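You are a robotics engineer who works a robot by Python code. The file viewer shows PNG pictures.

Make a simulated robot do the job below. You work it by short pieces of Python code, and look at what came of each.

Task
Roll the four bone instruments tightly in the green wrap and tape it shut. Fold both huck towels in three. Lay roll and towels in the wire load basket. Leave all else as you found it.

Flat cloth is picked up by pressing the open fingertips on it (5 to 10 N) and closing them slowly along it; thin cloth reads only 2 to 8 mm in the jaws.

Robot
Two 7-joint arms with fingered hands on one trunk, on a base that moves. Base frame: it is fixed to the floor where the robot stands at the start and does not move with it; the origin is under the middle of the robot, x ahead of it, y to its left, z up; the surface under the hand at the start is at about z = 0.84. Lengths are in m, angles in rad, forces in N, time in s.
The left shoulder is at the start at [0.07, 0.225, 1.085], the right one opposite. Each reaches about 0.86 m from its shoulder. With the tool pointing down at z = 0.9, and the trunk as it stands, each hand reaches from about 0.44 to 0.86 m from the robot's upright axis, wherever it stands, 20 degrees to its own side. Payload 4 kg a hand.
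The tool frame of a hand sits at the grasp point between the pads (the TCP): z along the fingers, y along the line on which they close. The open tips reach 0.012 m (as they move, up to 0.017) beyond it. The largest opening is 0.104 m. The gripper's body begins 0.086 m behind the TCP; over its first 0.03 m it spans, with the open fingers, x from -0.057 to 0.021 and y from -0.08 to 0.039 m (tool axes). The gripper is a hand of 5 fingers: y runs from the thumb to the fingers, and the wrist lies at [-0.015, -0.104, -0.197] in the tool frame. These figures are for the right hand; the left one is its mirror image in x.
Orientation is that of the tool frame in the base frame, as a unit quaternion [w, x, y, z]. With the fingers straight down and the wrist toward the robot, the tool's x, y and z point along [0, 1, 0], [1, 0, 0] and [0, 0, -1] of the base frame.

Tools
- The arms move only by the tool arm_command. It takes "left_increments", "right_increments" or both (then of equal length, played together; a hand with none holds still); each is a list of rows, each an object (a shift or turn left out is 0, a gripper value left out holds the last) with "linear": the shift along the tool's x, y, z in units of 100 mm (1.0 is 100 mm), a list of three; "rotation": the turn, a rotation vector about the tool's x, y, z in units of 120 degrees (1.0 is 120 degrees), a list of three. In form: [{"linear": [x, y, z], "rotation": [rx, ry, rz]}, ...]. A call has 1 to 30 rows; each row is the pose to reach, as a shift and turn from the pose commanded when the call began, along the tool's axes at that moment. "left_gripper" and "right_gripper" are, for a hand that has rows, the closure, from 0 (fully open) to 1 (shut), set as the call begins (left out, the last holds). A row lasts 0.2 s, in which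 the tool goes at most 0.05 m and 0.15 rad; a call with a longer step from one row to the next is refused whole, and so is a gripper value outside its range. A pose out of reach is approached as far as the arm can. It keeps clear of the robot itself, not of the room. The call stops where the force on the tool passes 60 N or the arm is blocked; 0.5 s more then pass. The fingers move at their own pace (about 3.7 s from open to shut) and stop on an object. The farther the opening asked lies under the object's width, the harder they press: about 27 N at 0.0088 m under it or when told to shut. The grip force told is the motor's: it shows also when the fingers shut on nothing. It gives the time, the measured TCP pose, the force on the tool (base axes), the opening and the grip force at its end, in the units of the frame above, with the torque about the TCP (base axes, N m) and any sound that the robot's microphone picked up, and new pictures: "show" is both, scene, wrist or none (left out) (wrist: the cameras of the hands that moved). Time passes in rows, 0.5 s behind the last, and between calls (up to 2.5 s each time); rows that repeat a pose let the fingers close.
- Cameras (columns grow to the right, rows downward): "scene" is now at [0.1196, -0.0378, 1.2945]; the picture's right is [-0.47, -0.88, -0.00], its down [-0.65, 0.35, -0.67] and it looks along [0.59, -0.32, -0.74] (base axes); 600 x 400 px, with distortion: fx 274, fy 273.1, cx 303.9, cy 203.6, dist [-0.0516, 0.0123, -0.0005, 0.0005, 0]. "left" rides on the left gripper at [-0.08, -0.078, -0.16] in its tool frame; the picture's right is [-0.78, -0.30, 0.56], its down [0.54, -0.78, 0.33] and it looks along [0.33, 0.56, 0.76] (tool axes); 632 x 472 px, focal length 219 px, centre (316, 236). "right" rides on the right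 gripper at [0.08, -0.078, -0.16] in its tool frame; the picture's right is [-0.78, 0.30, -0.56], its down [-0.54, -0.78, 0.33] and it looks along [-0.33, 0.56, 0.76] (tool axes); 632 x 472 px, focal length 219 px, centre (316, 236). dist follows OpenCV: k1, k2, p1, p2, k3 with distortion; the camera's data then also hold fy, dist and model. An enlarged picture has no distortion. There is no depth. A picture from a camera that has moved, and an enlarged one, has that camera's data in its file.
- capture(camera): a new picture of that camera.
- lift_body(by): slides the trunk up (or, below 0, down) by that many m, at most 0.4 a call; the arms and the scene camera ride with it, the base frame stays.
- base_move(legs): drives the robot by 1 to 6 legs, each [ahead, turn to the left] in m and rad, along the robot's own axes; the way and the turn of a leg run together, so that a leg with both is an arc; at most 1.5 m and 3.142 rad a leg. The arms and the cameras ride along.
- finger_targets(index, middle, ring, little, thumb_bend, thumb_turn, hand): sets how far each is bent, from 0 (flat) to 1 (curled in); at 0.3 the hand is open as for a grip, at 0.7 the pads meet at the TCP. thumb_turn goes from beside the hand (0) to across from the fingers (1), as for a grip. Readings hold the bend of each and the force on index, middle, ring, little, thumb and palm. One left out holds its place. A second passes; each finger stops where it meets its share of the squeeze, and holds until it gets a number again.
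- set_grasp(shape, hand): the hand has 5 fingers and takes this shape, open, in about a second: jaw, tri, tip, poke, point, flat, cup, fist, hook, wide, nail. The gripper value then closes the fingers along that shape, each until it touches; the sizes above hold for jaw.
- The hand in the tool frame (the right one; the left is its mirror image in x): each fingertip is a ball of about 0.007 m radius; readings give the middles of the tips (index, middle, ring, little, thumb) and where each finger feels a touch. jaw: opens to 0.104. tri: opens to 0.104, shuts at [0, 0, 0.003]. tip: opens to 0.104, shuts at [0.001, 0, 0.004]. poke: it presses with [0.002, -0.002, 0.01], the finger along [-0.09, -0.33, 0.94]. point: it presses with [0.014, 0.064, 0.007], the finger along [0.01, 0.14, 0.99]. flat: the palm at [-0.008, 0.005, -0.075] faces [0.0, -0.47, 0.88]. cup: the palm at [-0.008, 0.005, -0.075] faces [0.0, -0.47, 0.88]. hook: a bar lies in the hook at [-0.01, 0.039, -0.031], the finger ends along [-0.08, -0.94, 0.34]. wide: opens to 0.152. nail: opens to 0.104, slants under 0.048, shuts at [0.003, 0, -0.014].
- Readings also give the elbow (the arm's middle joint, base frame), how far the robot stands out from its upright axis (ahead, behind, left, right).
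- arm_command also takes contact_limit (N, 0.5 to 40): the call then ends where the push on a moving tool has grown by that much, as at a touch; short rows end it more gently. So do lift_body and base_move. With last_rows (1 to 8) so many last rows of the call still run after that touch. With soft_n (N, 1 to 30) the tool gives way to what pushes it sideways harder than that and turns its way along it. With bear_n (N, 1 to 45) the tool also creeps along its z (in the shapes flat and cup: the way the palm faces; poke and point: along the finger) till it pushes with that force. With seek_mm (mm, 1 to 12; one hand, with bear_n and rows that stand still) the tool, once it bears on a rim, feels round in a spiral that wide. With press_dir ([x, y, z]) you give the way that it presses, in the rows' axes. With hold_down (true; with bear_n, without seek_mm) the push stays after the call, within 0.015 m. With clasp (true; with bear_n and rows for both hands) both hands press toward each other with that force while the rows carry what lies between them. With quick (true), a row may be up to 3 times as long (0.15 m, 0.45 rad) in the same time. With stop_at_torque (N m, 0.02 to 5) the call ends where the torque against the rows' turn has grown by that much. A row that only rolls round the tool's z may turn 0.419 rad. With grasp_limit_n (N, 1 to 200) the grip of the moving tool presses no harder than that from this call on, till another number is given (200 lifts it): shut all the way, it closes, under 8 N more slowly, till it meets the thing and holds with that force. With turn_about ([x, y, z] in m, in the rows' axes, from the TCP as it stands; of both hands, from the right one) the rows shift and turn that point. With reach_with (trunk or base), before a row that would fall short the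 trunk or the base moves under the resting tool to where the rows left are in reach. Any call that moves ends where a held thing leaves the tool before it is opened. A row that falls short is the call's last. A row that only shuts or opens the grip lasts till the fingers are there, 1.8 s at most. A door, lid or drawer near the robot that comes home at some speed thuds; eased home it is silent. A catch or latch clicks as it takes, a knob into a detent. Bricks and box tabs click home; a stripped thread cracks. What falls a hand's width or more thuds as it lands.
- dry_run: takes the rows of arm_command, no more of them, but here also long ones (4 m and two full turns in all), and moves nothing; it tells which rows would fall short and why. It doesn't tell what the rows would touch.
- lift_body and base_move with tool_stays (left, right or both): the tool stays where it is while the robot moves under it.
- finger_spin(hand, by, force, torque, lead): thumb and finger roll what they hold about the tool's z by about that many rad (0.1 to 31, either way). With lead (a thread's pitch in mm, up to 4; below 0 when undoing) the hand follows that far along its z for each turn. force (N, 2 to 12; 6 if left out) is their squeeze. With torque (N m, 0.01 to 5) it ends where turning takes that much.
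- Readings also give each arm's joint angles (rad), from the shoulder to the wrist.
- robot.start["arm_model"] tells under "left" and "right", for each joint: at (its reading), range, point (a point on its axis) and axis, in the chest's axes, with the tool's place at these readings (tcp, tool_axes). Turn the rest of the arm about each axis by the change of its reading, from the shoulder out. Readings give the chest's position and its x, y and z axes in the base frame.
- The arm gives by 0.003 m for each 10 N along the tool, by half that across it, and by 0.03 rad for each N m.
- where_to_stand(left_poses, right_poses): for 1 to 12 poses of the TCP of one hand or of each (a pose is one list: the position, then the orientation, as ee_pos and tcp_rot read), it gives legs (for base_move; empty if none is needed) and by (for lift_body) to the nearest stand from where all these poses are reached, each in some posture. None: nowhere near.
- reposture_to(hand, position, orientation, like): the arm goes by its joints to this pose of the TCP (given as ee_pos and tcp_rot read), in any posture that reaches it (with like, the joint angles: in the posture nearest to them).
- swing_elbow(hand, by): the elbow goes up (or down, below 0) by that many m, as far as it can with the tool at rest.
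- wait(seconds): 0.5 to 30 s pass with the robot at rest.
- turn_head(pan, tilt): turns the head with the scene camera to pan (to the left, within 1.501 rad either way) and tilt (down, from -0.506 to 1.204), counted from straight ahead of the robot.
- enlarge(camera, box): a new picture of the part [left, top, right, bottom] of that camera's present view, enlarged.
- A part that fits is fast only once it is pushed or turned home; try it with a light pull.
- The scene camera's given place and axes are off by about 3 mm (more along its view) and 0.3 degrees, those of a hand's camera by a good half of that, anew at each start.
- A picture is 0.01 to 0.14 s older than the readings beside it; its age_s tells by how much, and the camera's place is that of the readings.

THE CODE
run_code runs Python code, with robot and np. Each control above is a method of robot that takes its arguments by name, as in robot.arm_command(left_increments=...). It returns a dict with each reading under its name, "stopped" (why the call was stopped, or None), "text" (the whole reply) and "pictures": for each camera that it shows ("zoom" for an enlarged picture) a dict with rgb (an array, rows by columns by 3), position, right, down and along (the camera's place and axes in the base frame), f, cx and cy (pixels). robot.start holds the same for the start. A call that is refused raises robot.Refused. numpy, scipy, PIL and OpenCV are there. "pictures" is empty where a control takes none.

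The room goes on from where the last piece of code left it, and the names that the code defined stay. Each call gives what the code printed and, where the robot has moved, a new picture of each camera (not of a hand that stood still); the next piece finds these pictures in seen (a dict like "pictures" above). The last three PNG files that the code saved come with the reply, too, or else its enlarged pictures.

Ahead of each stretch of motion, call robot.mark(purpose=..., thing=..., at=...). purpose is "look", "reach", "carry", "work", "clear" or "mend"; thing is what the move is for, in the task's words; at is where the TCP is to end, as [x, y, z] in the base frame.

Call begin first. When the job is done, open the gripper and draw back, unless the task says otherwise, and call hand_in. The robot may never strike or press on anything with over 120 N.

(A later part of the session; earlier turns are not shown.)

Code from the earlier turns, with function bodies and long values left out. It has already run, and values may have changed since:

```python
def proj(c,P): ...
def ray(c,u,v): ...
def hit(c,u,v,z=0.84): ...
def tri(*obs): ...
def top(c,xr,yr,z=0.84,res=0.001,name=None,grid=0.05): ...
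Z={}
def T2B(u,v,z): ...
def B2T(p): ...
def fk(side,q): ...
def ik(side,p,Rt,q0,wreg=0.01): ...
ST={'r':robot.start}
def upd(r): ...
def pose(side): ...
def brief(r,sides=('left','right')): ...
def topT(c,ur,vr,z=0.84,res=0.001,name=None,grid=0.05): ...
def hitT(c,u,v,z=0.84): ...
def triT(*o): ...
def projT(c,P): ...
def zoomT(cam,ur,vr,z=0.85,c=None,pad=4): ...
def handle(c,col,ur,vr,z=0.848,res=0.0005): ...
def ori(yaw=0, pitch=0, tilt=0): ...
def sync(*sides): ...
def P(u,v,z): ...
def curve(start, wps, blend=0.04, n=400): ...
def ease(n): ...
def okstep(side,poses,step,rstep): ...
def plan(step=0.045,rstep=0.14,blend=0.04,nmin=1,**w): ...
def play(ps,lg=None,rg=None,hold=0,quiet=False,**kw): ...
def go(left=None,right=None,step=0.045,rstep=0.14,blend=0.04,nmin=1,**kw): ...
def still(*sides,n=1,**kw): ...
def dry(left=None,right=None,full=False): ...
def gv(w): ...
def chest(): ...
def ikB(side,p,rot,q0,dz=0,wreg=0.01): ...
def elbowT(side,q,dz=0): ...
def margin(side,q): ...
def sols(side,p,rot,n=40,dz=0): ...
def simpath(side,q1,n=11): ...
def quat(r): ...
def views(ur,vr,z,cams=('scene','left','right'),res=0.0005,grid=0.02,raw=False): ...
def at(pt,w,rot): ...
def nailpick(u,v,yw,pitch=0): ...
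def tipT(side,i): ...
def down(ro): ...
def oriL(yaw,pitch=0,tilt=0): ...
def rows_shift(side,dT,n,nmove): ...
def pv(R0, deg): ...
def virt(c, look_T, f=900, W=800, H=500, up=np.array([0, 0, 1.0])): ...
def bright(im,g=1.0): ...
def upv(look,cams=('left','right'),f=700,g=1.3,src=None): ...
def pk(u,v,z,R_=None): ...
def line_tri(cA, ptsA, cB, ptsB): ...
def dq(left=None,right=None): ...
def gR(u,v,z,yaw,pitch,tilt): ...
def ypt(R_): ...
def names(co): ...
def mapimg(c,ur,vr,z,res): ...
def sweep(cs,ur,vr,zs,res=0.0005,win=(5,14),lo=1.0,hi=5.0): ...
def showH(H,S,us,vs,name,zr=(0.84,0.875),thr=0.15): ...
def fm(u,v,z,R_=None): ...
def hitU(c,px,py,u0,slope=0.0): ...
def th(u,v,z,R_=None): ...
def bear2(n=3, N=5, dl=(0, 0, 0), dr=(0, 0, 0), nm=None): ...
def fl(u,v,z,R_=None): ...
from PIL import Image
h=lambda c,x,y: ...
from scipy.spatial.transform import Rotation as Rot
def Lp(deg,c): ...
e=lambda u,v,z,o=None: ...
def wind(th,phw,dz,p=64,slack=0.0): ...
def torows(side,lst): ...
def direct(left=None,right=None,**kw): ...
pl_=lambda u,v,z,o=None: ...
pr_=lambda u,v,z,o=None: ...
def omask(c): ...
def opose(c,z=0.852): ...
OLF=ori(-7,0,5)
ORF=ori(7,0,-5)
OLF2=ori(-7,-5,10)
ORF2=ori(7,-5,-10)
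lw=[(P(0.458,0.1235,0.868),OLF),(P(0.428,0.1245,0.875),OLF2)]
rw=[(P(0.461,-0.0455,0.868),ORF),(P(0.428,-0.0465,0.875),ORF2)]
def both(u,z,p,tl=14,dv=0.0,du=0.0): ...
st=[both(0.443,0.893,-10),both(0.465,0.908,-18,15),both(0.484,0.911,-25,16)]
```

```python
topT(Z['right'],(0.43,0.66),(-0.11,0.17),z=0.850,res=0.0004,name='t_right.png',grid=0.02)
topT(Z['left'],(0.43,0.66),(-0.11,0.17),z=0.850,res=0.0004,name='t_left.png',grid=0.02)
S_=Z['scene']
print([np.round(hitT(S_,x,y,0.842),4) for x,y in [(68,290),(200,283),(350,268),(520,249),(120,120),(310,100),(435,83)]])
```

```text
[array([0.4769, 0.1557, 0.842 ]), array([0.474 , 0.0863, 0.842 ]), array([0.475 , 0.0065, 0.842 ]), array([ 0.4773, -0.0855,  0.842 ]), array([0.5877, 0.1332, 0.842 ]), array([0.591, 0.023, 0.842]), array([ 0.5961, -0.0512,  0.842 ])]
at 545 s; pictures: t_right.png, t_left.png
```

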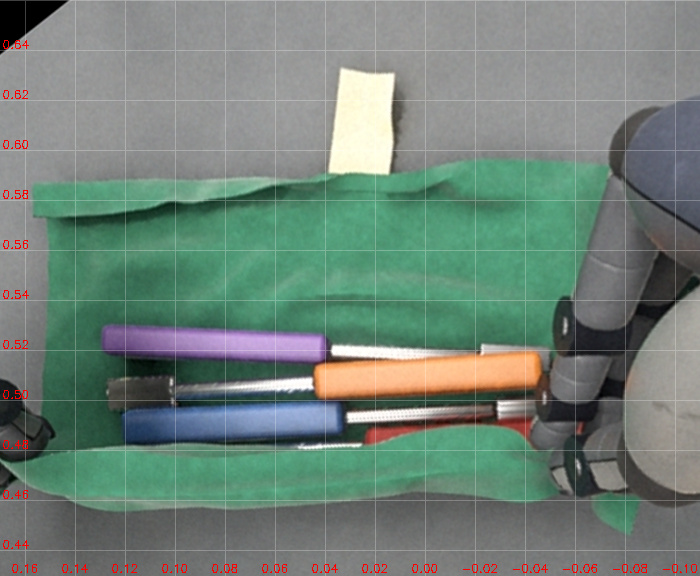

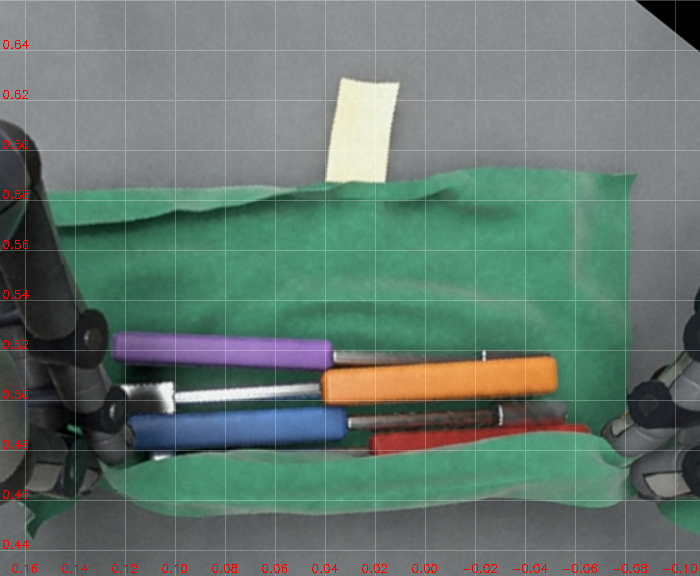

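```python
st=[both(0.502,0.902,-33,16),both(0.519,0.887,-42,14),both(0.530,0.871,-48,12)]
print(dq(left=[s[0] for s in st],right=[s[1] for s in st]))
r=go(left=[s[0] for s in st],right=[s[1] for s in st],step=0.008)
for s in ('left','right'): print([np.round(tipT(s,i),4) for i in (0,1,2,4)])
views((0.44,0.62),(-0.11,0.17),0.855,raw=True)
```

```text
every row is in reach
t 547.4 stopped None
  left T [0.5293 0.1283 0.8699] F [-1.6, -0.6, 1.7] w 0.0 g 14.9 ff [0.1, 0.0, 0.0, 0.0, 0.0, 0.0] q [0.908, 0.326, -0.808, 1.131, 1.025, -1.782, 0.604]
  right T [ 0.5297 -0.05    0.8706] F [-3.7, 4.2, 0.8] w 0.0 g 15.1 ff [0.0, 0.0, 0.0, 0.0, 0.0, 0.0] q [0.944, 0.166, -0.857, 1.054, 0.988, -1.751, 0.698]
[array([0.5284, 0.1182, 0.867 ]), array([0.5276, 0.1387, 0.864 ]), array([0.5268, 0.1554, 0.8662]), array([0.523 , 0.1289, 0.8726])]
[array([ 0.5298, -0.045 ,  0.865 ]), array([ 0.527 , -0.0615,  0.8647]), array([ 0.5276, -0.0772,  0.8668]), array([ 0.5223, -0.0512,  0.8738])]
at 547 s; pictures: scene, right, left, v_scene.png, v_left.png, v_right.png
```

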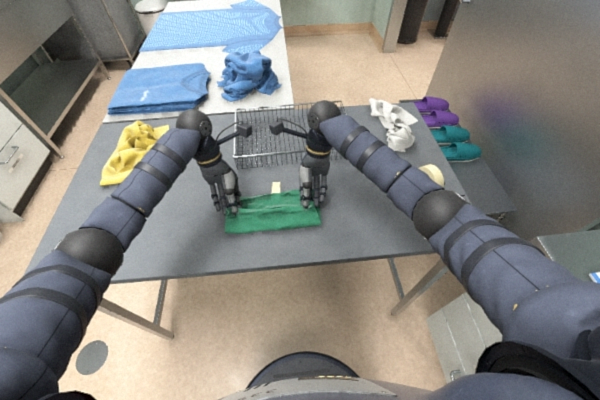

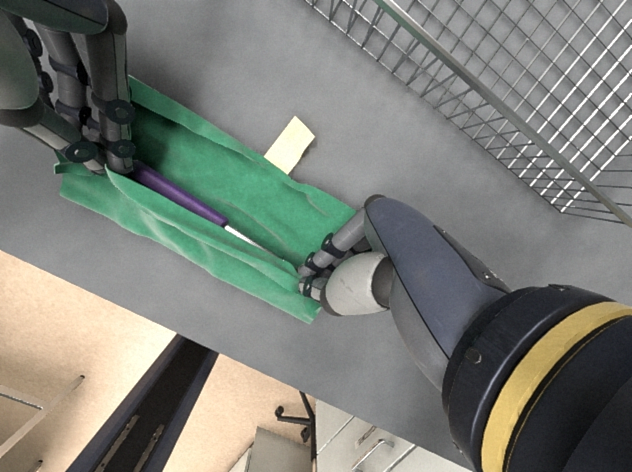

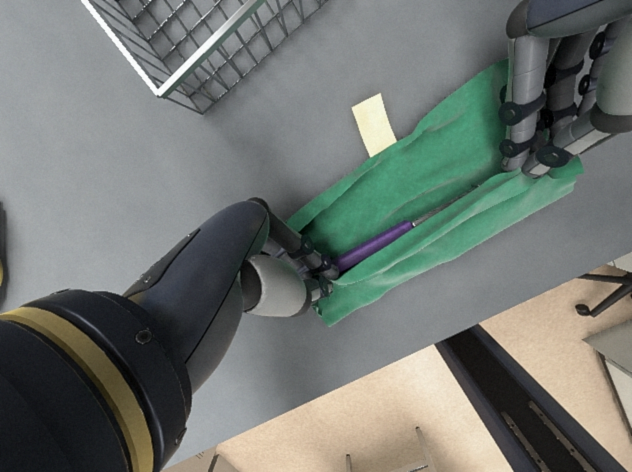

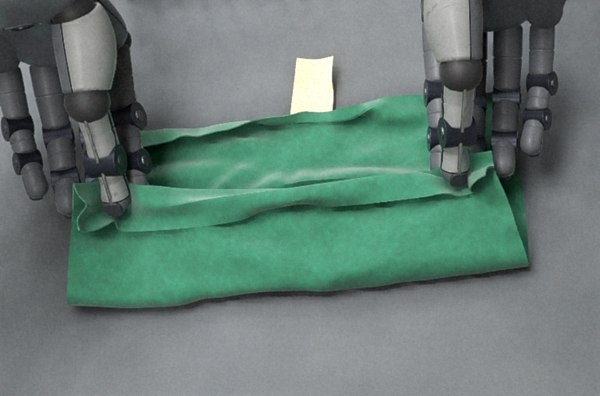

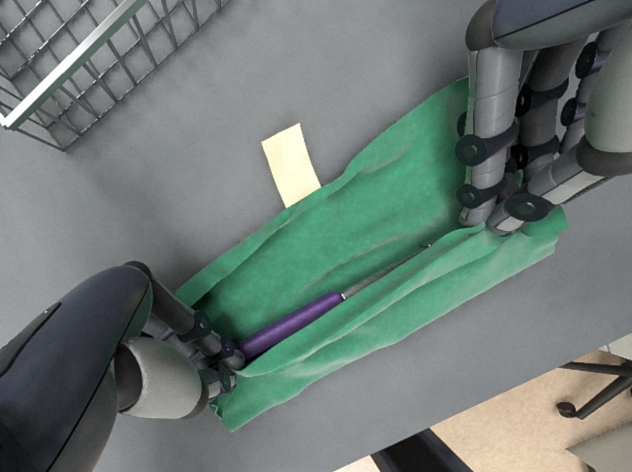

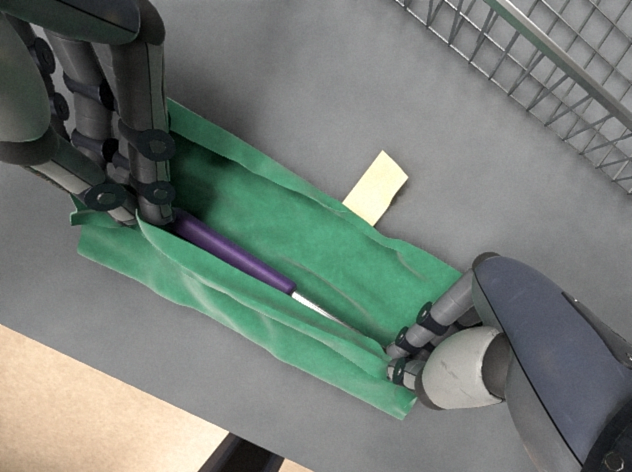

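```python
st=[both(0.538,0.867,-48,10),both(0.543,0.8615,-48,8)]
r=go(left=[s[0] for s in st],right=[s[1] for s in st],step=0.005,contact_limit=8)
for s in ('left','right'): print([np.round(tipT(s,i),4) for i in (0,1,2,4)])
views((0.44,0.62),(-0.11,0.17),0.855,raw=True)
```

```text
t 549.0 stopped None
  left T [0.5434 0.1286 0.8622] F [-3.8, -1.0, 1.0] w 0.0 g 14.7 ff [0.1, 0.0, 0.0, 0.0, 0.1, 0.0] q [0.956, 0.278, -0.852, 1.026, 0.984, -1.763, 0.534]
  right T [ 0.5431 -0.0509  0.8615] F [-1.6, 2.2, 0.5] w 0.0 g 14.9 ff [0.1, 0.0, 0.0, 0.0, 0.0, 0.0] q [1.025, 0.122, -0.965, 0.908, 1.021, -1.707, 0.625]
[array([0.542 , 0.1187, 0.8589]), array([0.5423, 0.1394, 0.8567]), array([0.5422, 0.1559, 0.8597]), array([0.5372, 0.1294, 0.8649])]
[array([ 0.543 , -0.0462,  0.8557]), array([ 0.541 , -0.0628,  0.8562]), array([ 0.5425, -0.0784,  0.8591]), array([ 0.5357, -0.0523,  0.8647])]
at 549 s; pictures: scene, right, left, v_scene.png, v_left.png, v_right.png
```

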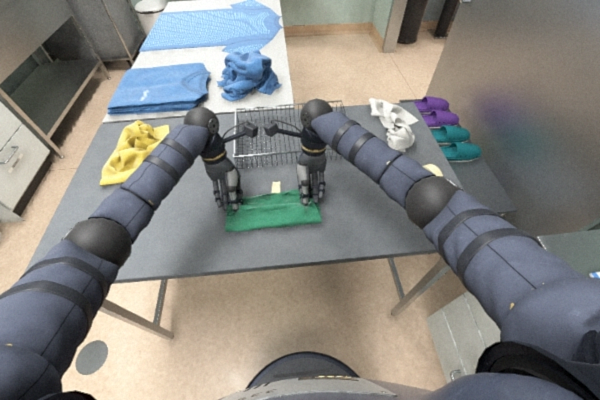

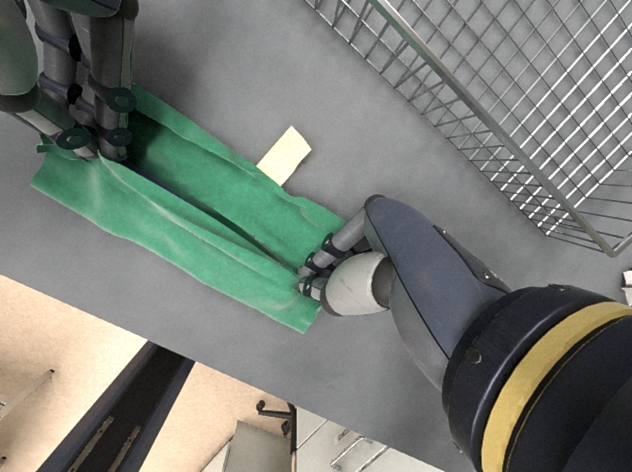

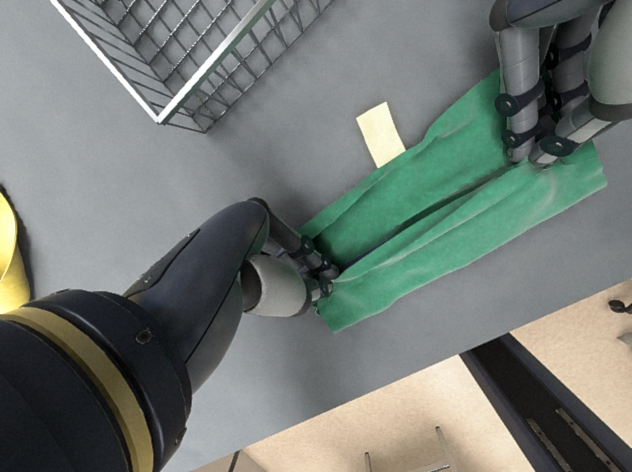

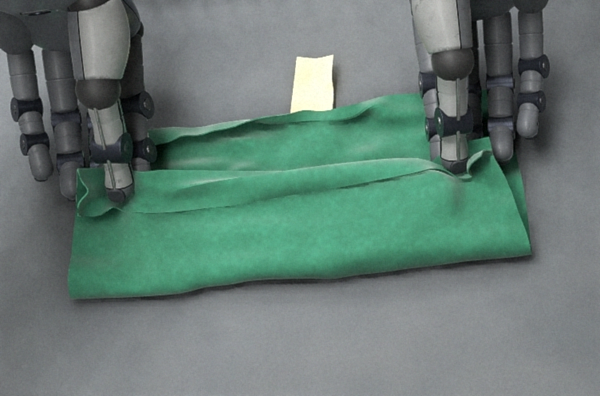

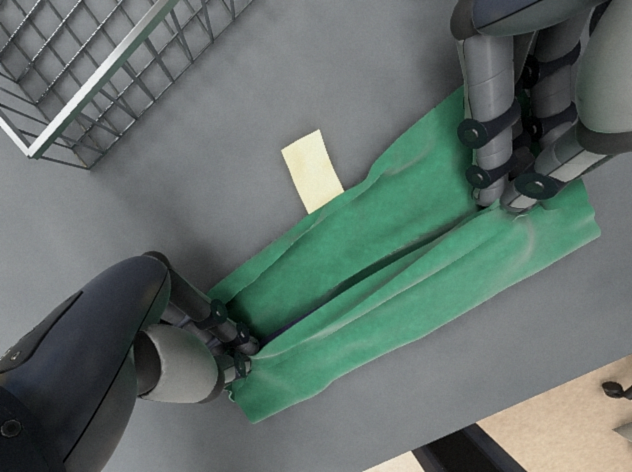

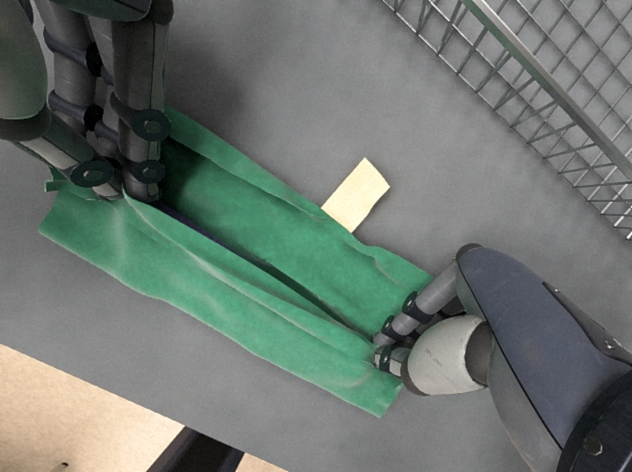

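```python
r=still('left','right',n=1,lg=gv(0.014),rg=gv(0.014))
st=[both(0.541,0.8635,-25,9),both(0.553,0.861,-10,9),both(0.572,0.858,0,9),both(0.580,0.875,0,12,0.004),both(0.575,0.905,0,18,0.02)]
print(dq(left=[s[0] for s in st],right=[s[1] for s in st]))
robot.mark(purpose='clear',thing='near flap of the wrap',at=list(st[-1][1][0]))
r=go(left=[s[0] for s in st],right=[s[1] for s in st],step=0.009,blend=0.005)
views((0.44,0.65),(-0.11,0.17),0.855,raw=True)
```

```text
t 549.6 stopped None
  left T [0.5434 0.1275 0.8618] F [-3.1, 1.9, 5.1] w 0.0044 g 0.1 ff [0.1, 1.0, 1.2, 0.0, 0.0, 0.0] q [0.956, 0.274, -0.853, 1.023, 0.984, -1.761, 0.527]
  right T [ 0.5433 -0.0499  0.8619] F [-3.4, 0.8, 4.1] w 0.004 g 0.0 ff [0.0, 1.4, 0.0, 0.0, 0.1, 0.1] q [1.025, 0.12, -0.965, 0.906, 1.021, -1.705, 0.627]
every row is in reach
t 559.1 stopped None
  left T [0.5748 0.1479 0.9052] F [-2.5, -0.4, 1.9] w 0.0152 g 0.0 ff [0.0, 0.0, 0.0, 0.0, 0.0, 0.1] q [0.607, 0.665, -0.705, 1.787, 0.726, -1.124, 0.744]
  right T [ 0.5752 -0.0707  0.9049] F [-1.9, 0.2, -3.6] w 0.0128 g 0.1 ff [0.0, 0.0, 0.1, 0.0, 0.0, 0.0] q [0.737, 0.543, -0.908, 1.759, 0.606, -1.15, 0.946]
at 559 s; pictures: scene, right, left, v_scene.png, v_left.png, v_right.png
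```

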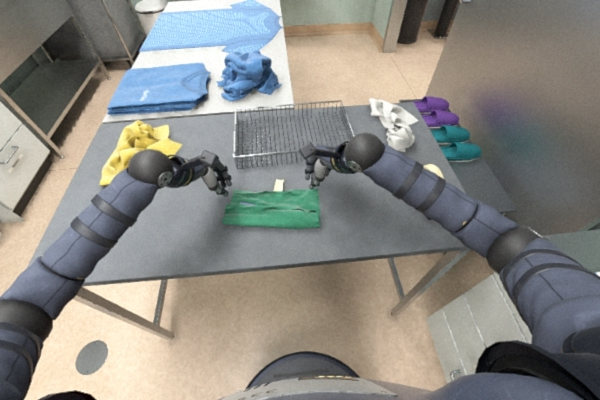

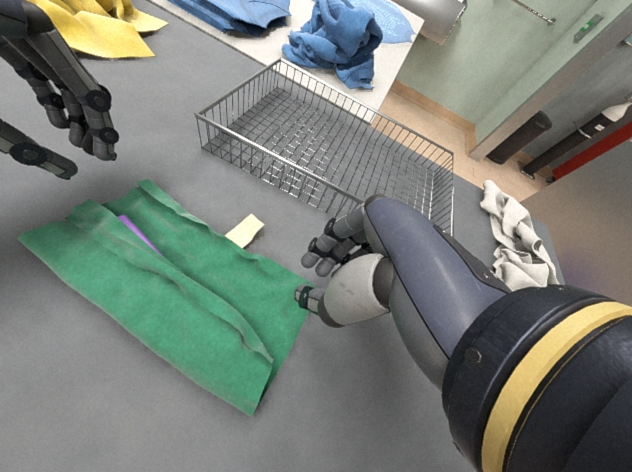

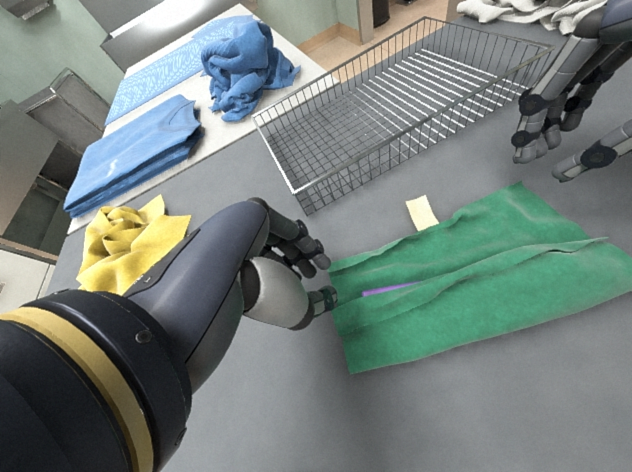

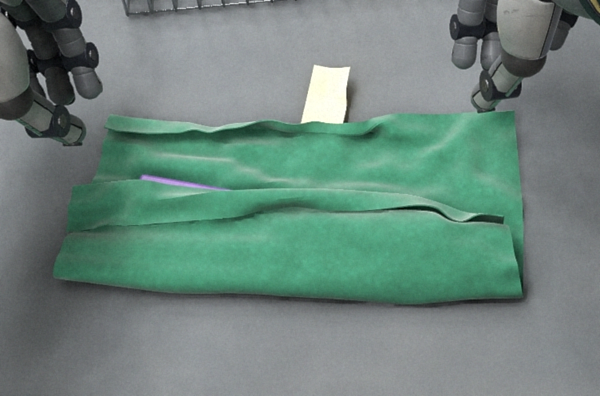

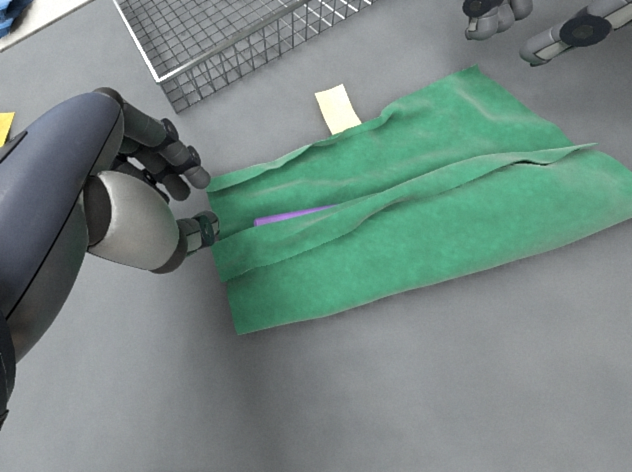

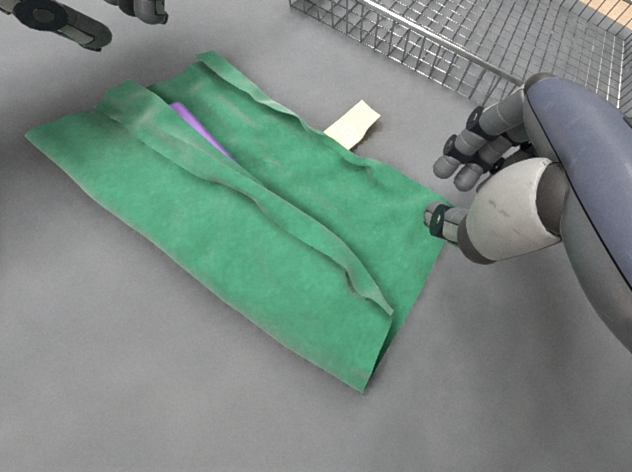

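```python
topT(Z['right'],(0.43,0.66),(-0.11,0.18),z=0.853,res=0.0004,name='t_right.png',grid=0.02)
topT(Z['scene'],(0.43,0.66),(-0.11,0.18),z=0.853,res=0.0004,name='t_scene.png',grid=0.02)
S_,L_,R_=Z['scene'],Z['left'],Z['right']
print('tape',triT((S_,314,66),(L_,315,93),(R_,362,99)),triT((S_,350,68),(L_,342,85),(R_,381,117)))
print('strip edge',np.round(line_tri(R_,[(150,140),(205,180),(250,197),(300,240),(345,268)],L_,[(226,280),(280,262),(340,237),(385,208),(430,192),(470,182),(520,163),(550,165),(580,156)]),4))
print('crest',np.round(line_tri(R_,[(160,100),(220,152),(270,190),(320,225),(360,265)],L_,[(217,243),(255,228),(335,207),(400,185),(450,165),(500,153),(550,148),(597,144)]),4))
print('purple',triT((S_,143,177),(L_,256,221),(R_,175,103)))
```

```text
tape (array([0.6358, 0.0207, 0.8509]), array([0.0036, 0.0011, 0.0041])) (array([ 0.6298, -0.0008,  0.8516]), array([0.0025, 0.0011, 0.0029]))
strip edge [[ 0.5464  0.1661  0.7833  0.0001]
 [ 0.5234  0.0527  0.8867  0.    ]
 [ 0.57    0.139   0.6071  0.    ]
 [ 0.5227 -0.0013  0.8495  0.    ]
 [ 0.5237 -0.0336  0.8153  0.0001]]
crest [[ 0.5679  0.1562  0.825   0.0007]
 [ 0.5506  0.0834  0.8412  0.0001]
 [ 0.5448  0.0409  0.8333  0.0001]
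 [ 0.5391 -0.0035  0.833   0.    ]
 [ 0.5253 -0.0435  0.852   0.    ]]
purple (array([0.5597, 0.1186, 0.857 ]), array([0.0044, 0.0018, 0.0033]))
at 559 s; pictures: t_right.png, t_scene.png
```

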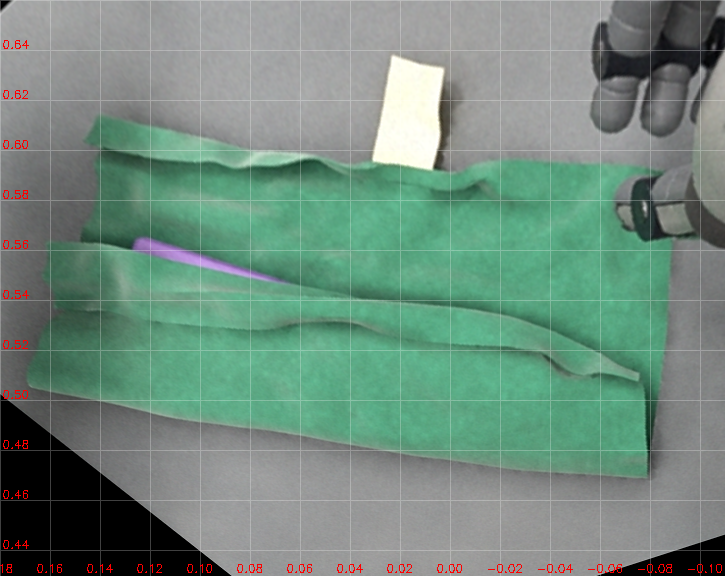

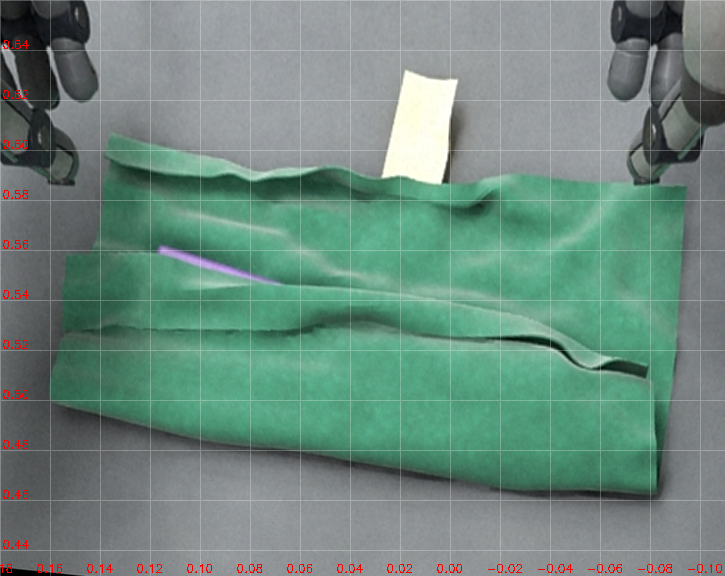

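```python
OD=ori(-14,-20,2)
IDX=np.array([-0.006,0.043,0.004])
lw=[at(IDX,P(0.575,0.085,0.885),ori(-10,-12,8)),at(IDX,P(0.561,0.062,0.870),OD),at(IDX,P(0.559,0.060,0.852),OD)]
rw=[(P(0.585,-0.10,0.915),ori(0,-10,-20))]
print(dq(left=lw,right=rw))
robot.mark(purpose='work',thing='draw the wrap clear of the basket',at=list(at(IDX,P(0.525,0.062,0.849),OD)[0]))
r=go(left=lw,right=rw,step=0.012,lg=gv(0.07),rg=gv(0.02))
r=still('left',n=3,bear_n=5,press_dir=list(down(OD)))
print([np.round(tipT('left',i),4) for i in range(5)])
sync(); p,o=pose('left'); t=B2T(p)
r=go(left=[(P(t[0]-0.036,t[1]+0.002,t[2]),Rot.from_rotvec([0,0,np.radians(8)])*o)],step=0.007,bear_n=5,press_dir=list(down(o)),hold_down=True)
print([np.round(tipT('left',i),4) for i in range(5)])
views((0.42,0.64),(-0.11,0.17),0.85,raw=True)
```

```text
every row is in reach
t 561.9 stopped None
  left T [0.5222 0.0745 0.8701] F [-1.8, 0.9, 1.8] w 0.0692 g 0.0 ff [0.0, 0.0, 0.1, 0.1, 0.1, 0.1] q [0.82, 0.405, -0.974, 1.632, 0.723, -1.553, 0.696]
  right T [ 0.5853 -0.0997  0.9148] F [-2.2, 2.6, -1.3] w 0.0184 g 0.1 ff [0.0, 0.0, 0.0, 0.0, 0.1, 0.1] q [0.805, 0.543, -0.853, 1.653, 0.792, -1.276, 0.929]
t 562.7 stopped None
  left T [0.5228 0.0762 0.8678] F [-3.0, -0.2, 2.3] w 0.0692 g 0.0 ff [0.0, 0.0, 0.0, 0.0, 0.0, 0.1] q [0.817, 0.408, -0.976, 1.627, 0.726, -1.546, 0.682]
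[array([0.5584, 0.061 , 0.8491]), array([0.5618, 0.0779, 0.8493]), array([0.5673, 0.0933, 0.8512]), array([0.5765, 0.1065, 0.8637]), array([0.4823, 0.0864, 0.8794])]
t 564.6 stopped None
  left T [0.4877 0.0778 0.8661] F [-1.7, -2.9, 5.2] w 0.0696 g 0.1 ff [0.2, 0.0, 0.0, 0.0, 0.0, 0.0] q [0.738, 0.447, -0.965, 1.787, 0.646, -1.616, 0.887]
[array([0.5252, 0.0676, 0.8479]), array([0.526 , 0.0838, 0.8482]), array([0.5295, 0.1009, 0.8498]), array([0.5366, 0.1153, 0.8624]), array([0.446 , 0.0822, 0.8773])]
at 565 s; pictures: scene, right, left, v_scene.png, v_left.png, v_right.png
```

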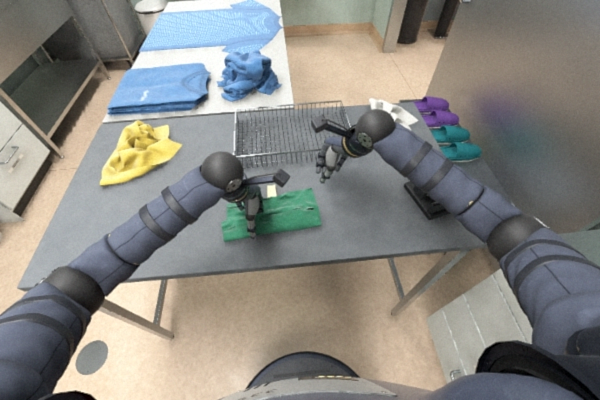

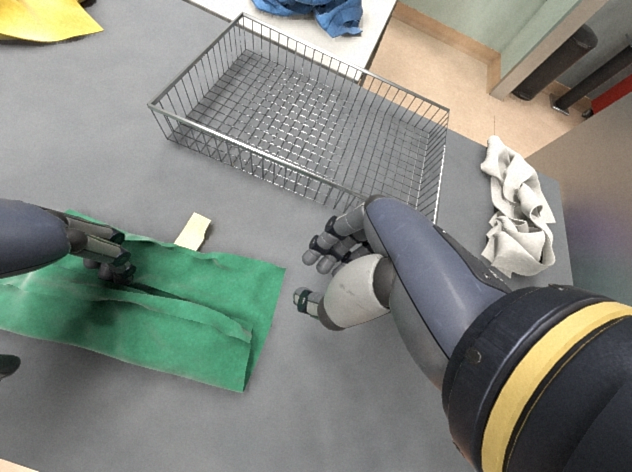

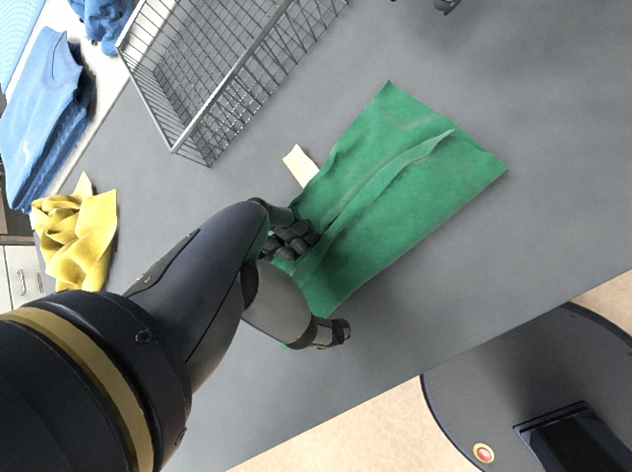

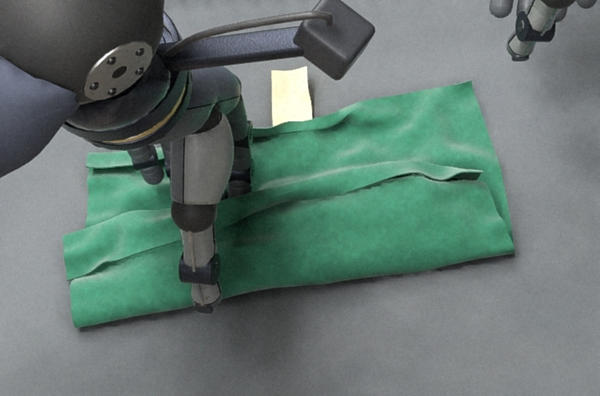

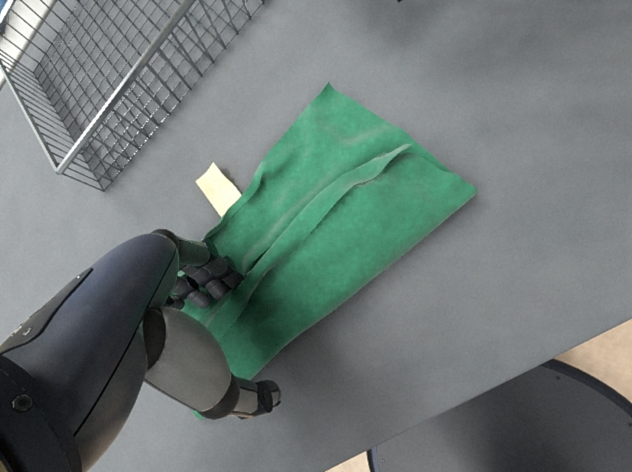

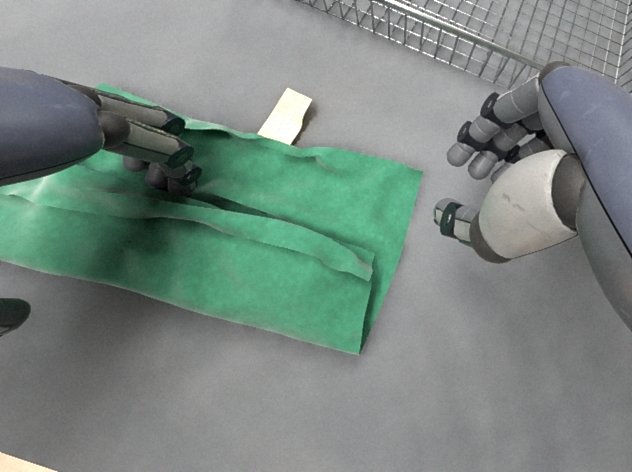

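```python
ZS=robot.enlarge(camera='scene',box=[255,175,290,205])['pictures']['zoom']; Image.fromarray(ZS['rgb']).save('a.png')
ZL=robot.enlarge(camera='left',box=[270,135,330,195])['pictures']['zoom']; Image.fromarray(ZL['rgb']).save('b.png')
ZR=robot.enlarge(camera='right',box=[160,203,225,258])['pictures']['zoom']; Image.fromarray(ZR['rgb']).save('c.png')
```

```text
at 565 s; pictures: a.png, b.png, c.png
```

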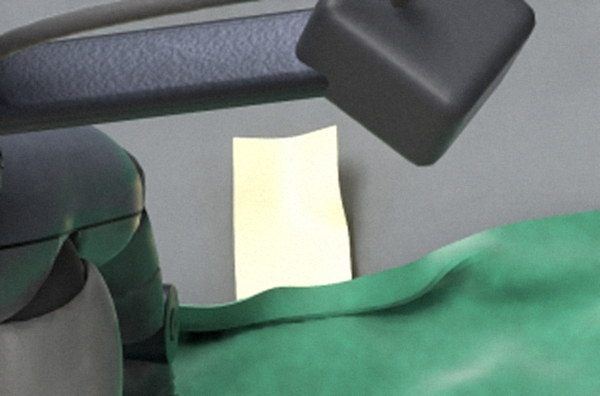

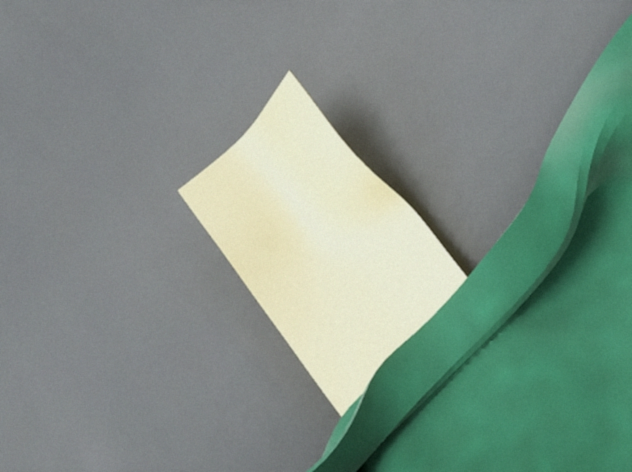

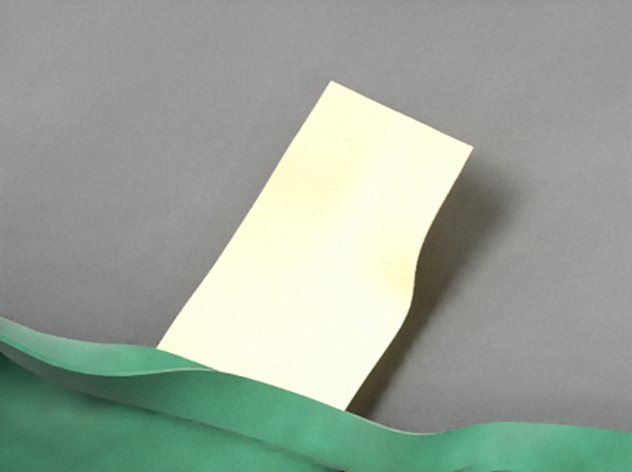

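```python
cl=triT((ZL,178,190),(ZR,331,81)); cr=triT((ZL,289,71),(ZR,473,148)); print(cl,cr)
print(triT((ZL,178,190),(ZS,233,138)),triT((ZL,289,71),(ZS,336,126)))
print(triT((ZL,342,416),(ZR,157,348)),triT((ZL,468,277),(ZR,345,411)))
print(np.round(line_tri(ZL,[(320,110),(355,155),(390,185),(420,212)],ZR,[(473,148),(445,195),(422,240),(415,280),(408,315),(385,350),(345,411)]),4))
S_=seen['scene']; print('basket rim',triT((seen['left'],171,152),(seen['right'],149,105)))
```

```text
(array([0.619 , 0.0491, 0.8475]), array([0.0014, 0.0014])) (array([0.6171, 0.0267, 0.8508]), array([0.0012, 0.0012]))
(array([0.5922, 0.0411, 0.8784]), array([0.001, 0.001])) (array([0.5729, 0.0196, 0.9029]), array([0.0014, 0.0014]))
(array([0.5776, 0.0497, 0.8437]), array([0.0013, 0.0013])) (array([0.5794, 0.025 , 0.8443]), array([0.0009, 0.0009]))
[[0.6046 0.0251 0.8556 0.    ]
 [0.5998 0.0256 0.8503 0.0001]
 [0.5949 0.0247 0.8473 0.    ]
 [0.5873 0.0236 0.8496 0.    ]]
basket rim (array([0.7043, 0.1423, 0.8875]), array([0.0009, 0.0009]))
at 565 s; pictures: none, as the robot has not moved
```

```python
sync()
th=np.array(ST['r']['right_fingertips'][4]); print(th, ST['r']['right_fingertips'][:2])
OTh=ori(0,8,-4)
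p,o=pose('left'); t=B2T(p)
lw=[(P(t[0]+0.004,t[1],t[2]+0.025),o),(P(0.49,0.14,0.925),ori(0,-5,18)),(P(0.485,0.20,0.93),ori(0,0,26))]
rw=[at(th,P(0.597,-0.01,0.90),ori(0,0,-12)),at(th,P(0.605,0.036,0.872),OTh),at(th,P(0.605,0.038,0.853),OTh)]
print(dq(left=lw,right=rw))
robot.mark(purpose='reach',thing='tape tab',at=list(rw[-1][0]))
r=go(left=lw[:2],step=0.03)
r=go(left=lw[2:],right=rw,step=0.02)
r=still('right',n=5,bear_n=4,press_dir=list(down(OTh)))
print([np.round(tipT('right',i),4) for i in (0,1,4)])
sync()
rw=[at(th,P(0.604,0.038,0.862),ori(0,0,-4)),at(th,P(0.598,0.038,0.876),ori(0,-28,-4))]
r=go(right=rw,step=0.006,rstep=0.1); sync()
print([np.round(tipT('right',i),4) for i in (0,1,4)])
views((0.55,0.66),(-0.01,0.09),0.865,raw=True)
```

```text
[-0.0006 -0.0186  0.003 ] [[0.0054, 0.0165, 0.0042], [-0.0112, 0.0167, 0.0037]]
every row is in reach
t 566.2 stopped None
  left T [0.4894 0.1399 0.9233] F [-3.5, 0.8, 2.7] w 0.0696 g 0.0 ff [0.0, 0.1, 0.0, 0.1, 0.0, 0.0] q [0.515, 0.747, -0.691, 2.103, 0.668, -1.346, 1.018]
t 568.8 stopped None
  left T [0.4857 0.2005 0.9299] F [-3.1, -1.0, 1.1] w 0.0696 g 0.1 ff [0.0, 0.0, 0.0, 0.0, 0.1, 0.1] q [0.297, 0.986, -0.503, 2.122, 0.84, -0.991, 0.935]
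  right T [0.6227 0.0383 0.8588] F [-2.1, 1.6, 1.2] w 0.0184 g 0.0 ff [0.0, 0.0, 0.0, 0.1, 0.0, 0.0] q [0.857, 0.138, -1.164, 1.365, 0.159, -1.211, 1.161]
t 570.1 stopped None
  right T [0.6226 0.0383 0.8549] F [-2.3, 0.8, 2.8] w 0.0184 g 0.1 ff [0.0, 0.0, 0.0, 0.0, 0.7, 0.1] q [0.855, 0.129, -1.168, 1.351, 0.148, -1.215, 1.166]
[array([0.6395, 0.0439, 0.8533]), array([0.6397, 0.0273, 0.8527]), array([0.6046, 0.038 , 0.8494])]
t 572.1 stopped None
  right T [0.6162 0.0387 0.8696] F [-0.5, 1.7, -1.6] w 0.02 g 0.0 ff [0.1, 0.1, 0.0, 0.1, 0.1, 0.0] q [1.127, -0.086, -1.072, 0.742, 0.819, -1.41, 0.749]
[array([0.629 , 0.0444, 0.8586]), array([0.629 , 0.0278, 0.858 ]), array([0.5983, 0.0382, 0.8755])]
at 572 s; pictures: scene, right, left, v_scene.png, v_left.png, v_right.png
```

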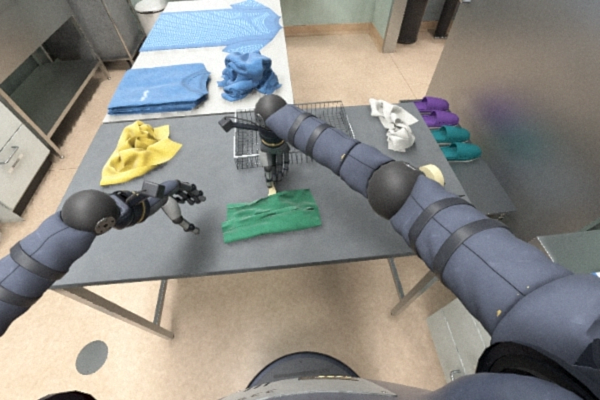

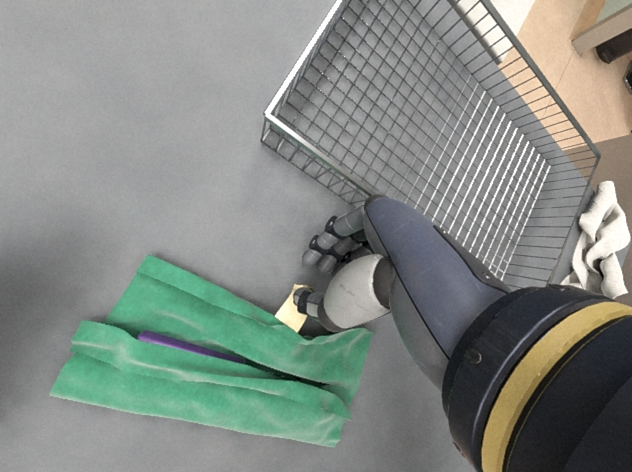

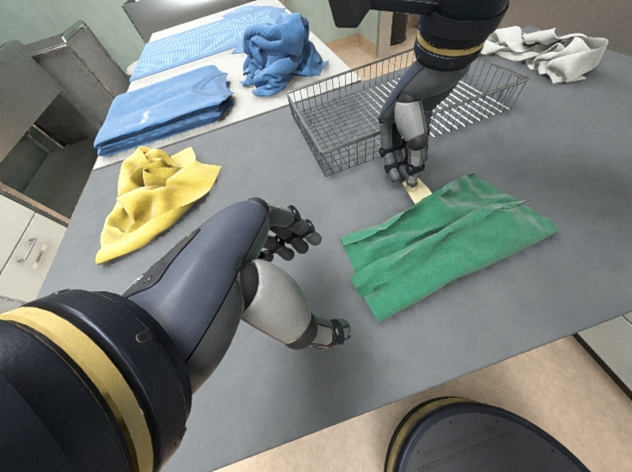

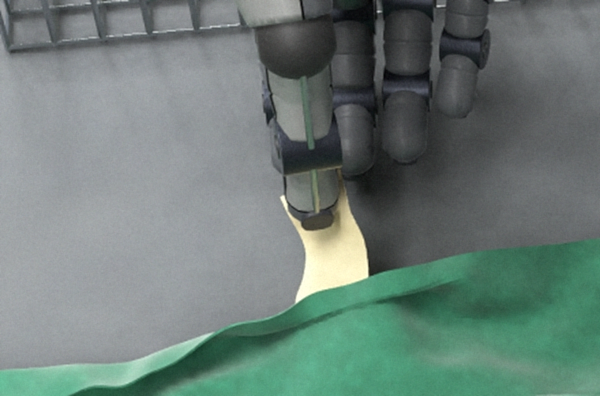

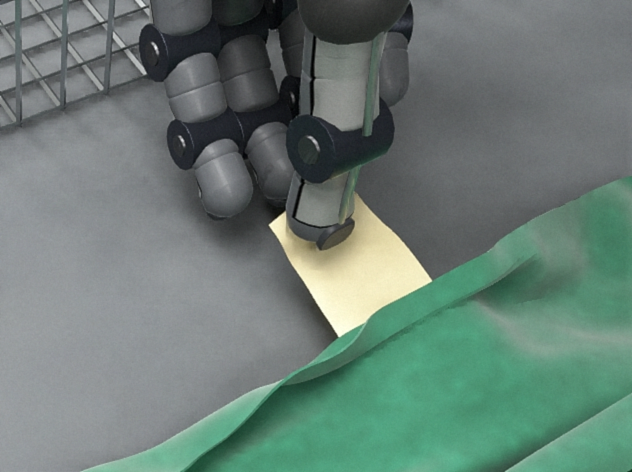

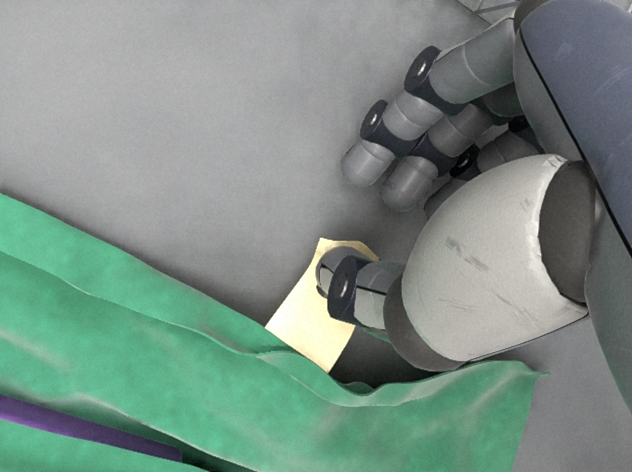

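```python
print(triT((Z['left'],270,224),(Z['right'],320,238)))
rw=[at(th,P(0.580,0.038,0.893),ori(0,-32,-4))]
r=go(right=rw,step=0.006)
r=still('right',n=3,rg=1.0,grasp_limit_n=14)
print([np.round(tipT('right',i),4) for i in (0,1,4)])
views((0.54,0.64),(-0.01,0.09),0.875,raw=True)
```

```text
(array([0.6039, 0.0478, 0.8674]), array([0.0005, 0.0005]))
t 573.7 stopped None
  right T [0.5976 0.0382 0.8853] F [0.8, 0.6, -0.9] w 0.02 g 0.1 ff [0.0, 0.0, 0.0, 0.1, 0.0, 0.1] q [1.22, -0.03, -1.283, 0.798, 1.093, -1.426, 0.829]
t 574.9 stopped None
  right T [0.5976 0.0383 0.8856] F [1.4, 1.5, -1.4] w 0.0 g 0.1 ff [0.0, 0.0, 0.0, 0.0, 0.0, 0.0] q [1.22, -0.03, -1.281, 0.798, 1.093, -1.426, 0.829]
[array([0.5986, 0.0446, 0.8799]), array([0.5995, 0.0281, 0.8797]), array([0.5891, 0.0389, 0.8872])]
at 576 s; pictures: scene, right, v_scene.png, v_left.png, v_right.png
```

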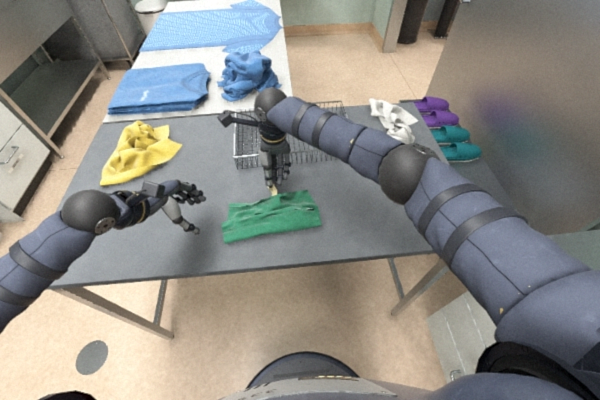

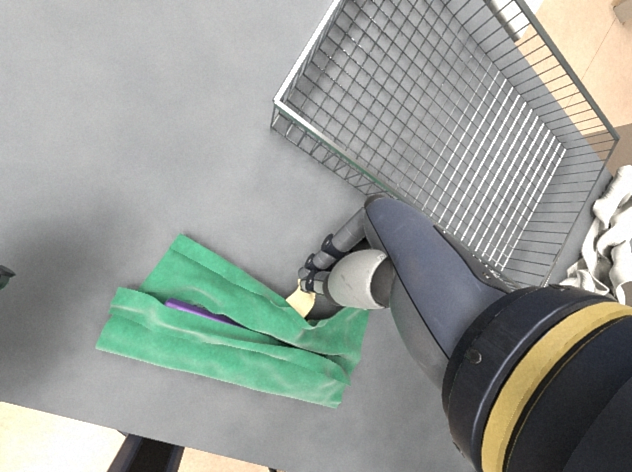

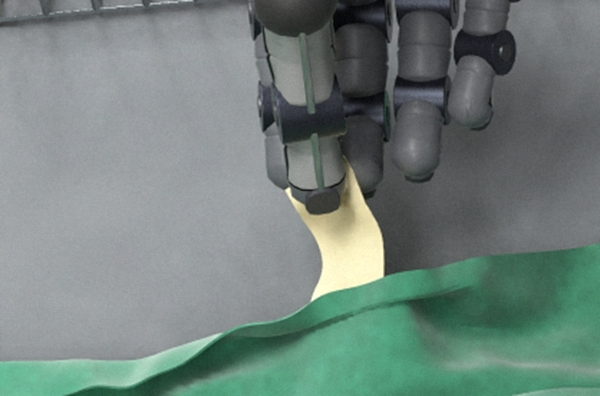

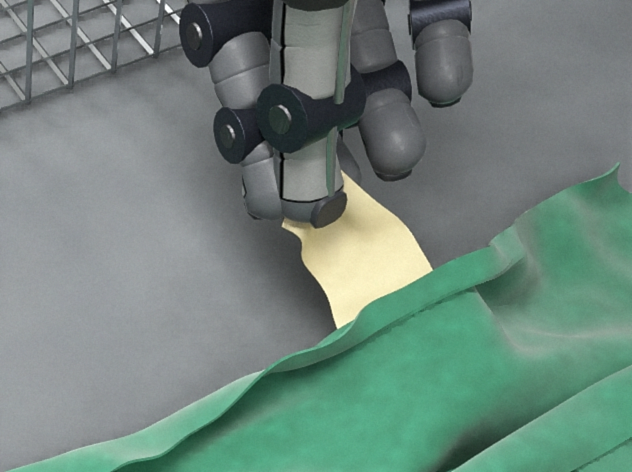

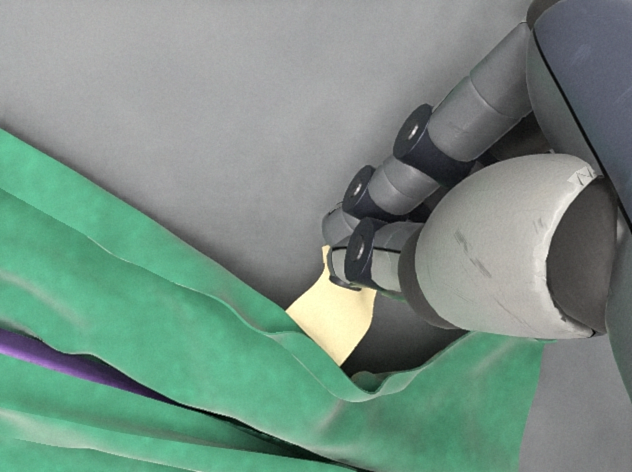

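```python
r=robot.wait(seconds=0.5); upd(r); sync(); brief(r,('right',))
print([np.round(tipT('right',i),4) for i in (0,1,4)])
ZR=robot.enlarge(camera='right',box=[280,260,335,320])['pictures']['zoom']; Image.fromarray(ZR['rgb']).save('a.png')
t=tipT('right',4)
views((t[0]-0.02,t[0]+0.02),(t[1]-0.025,t[1]+0.025),t[2]-0.004,raw=True,cams=('scene','left'))
```

```text
t 579.3 stopped None
  right T [0.5976 0.0384 0.8858] F [0.6, 1.7, -1.4] w 0.0 g 13.7 ff [0.0, 0.1, 0.0, 0.0, 0.1, 0.0] q [1.22, -0.03, -1.281, 0.798, 1.093, -1.426, 0.829]
[array([0.5975, 0.042 , 0.8819]), array([0.5958, 0.0265, 0.88  ]), array([0.5911, 0.0369, 0.8849])]
at 579 s; pictures: scene, a.png, v_scene.png, v_left.png
```

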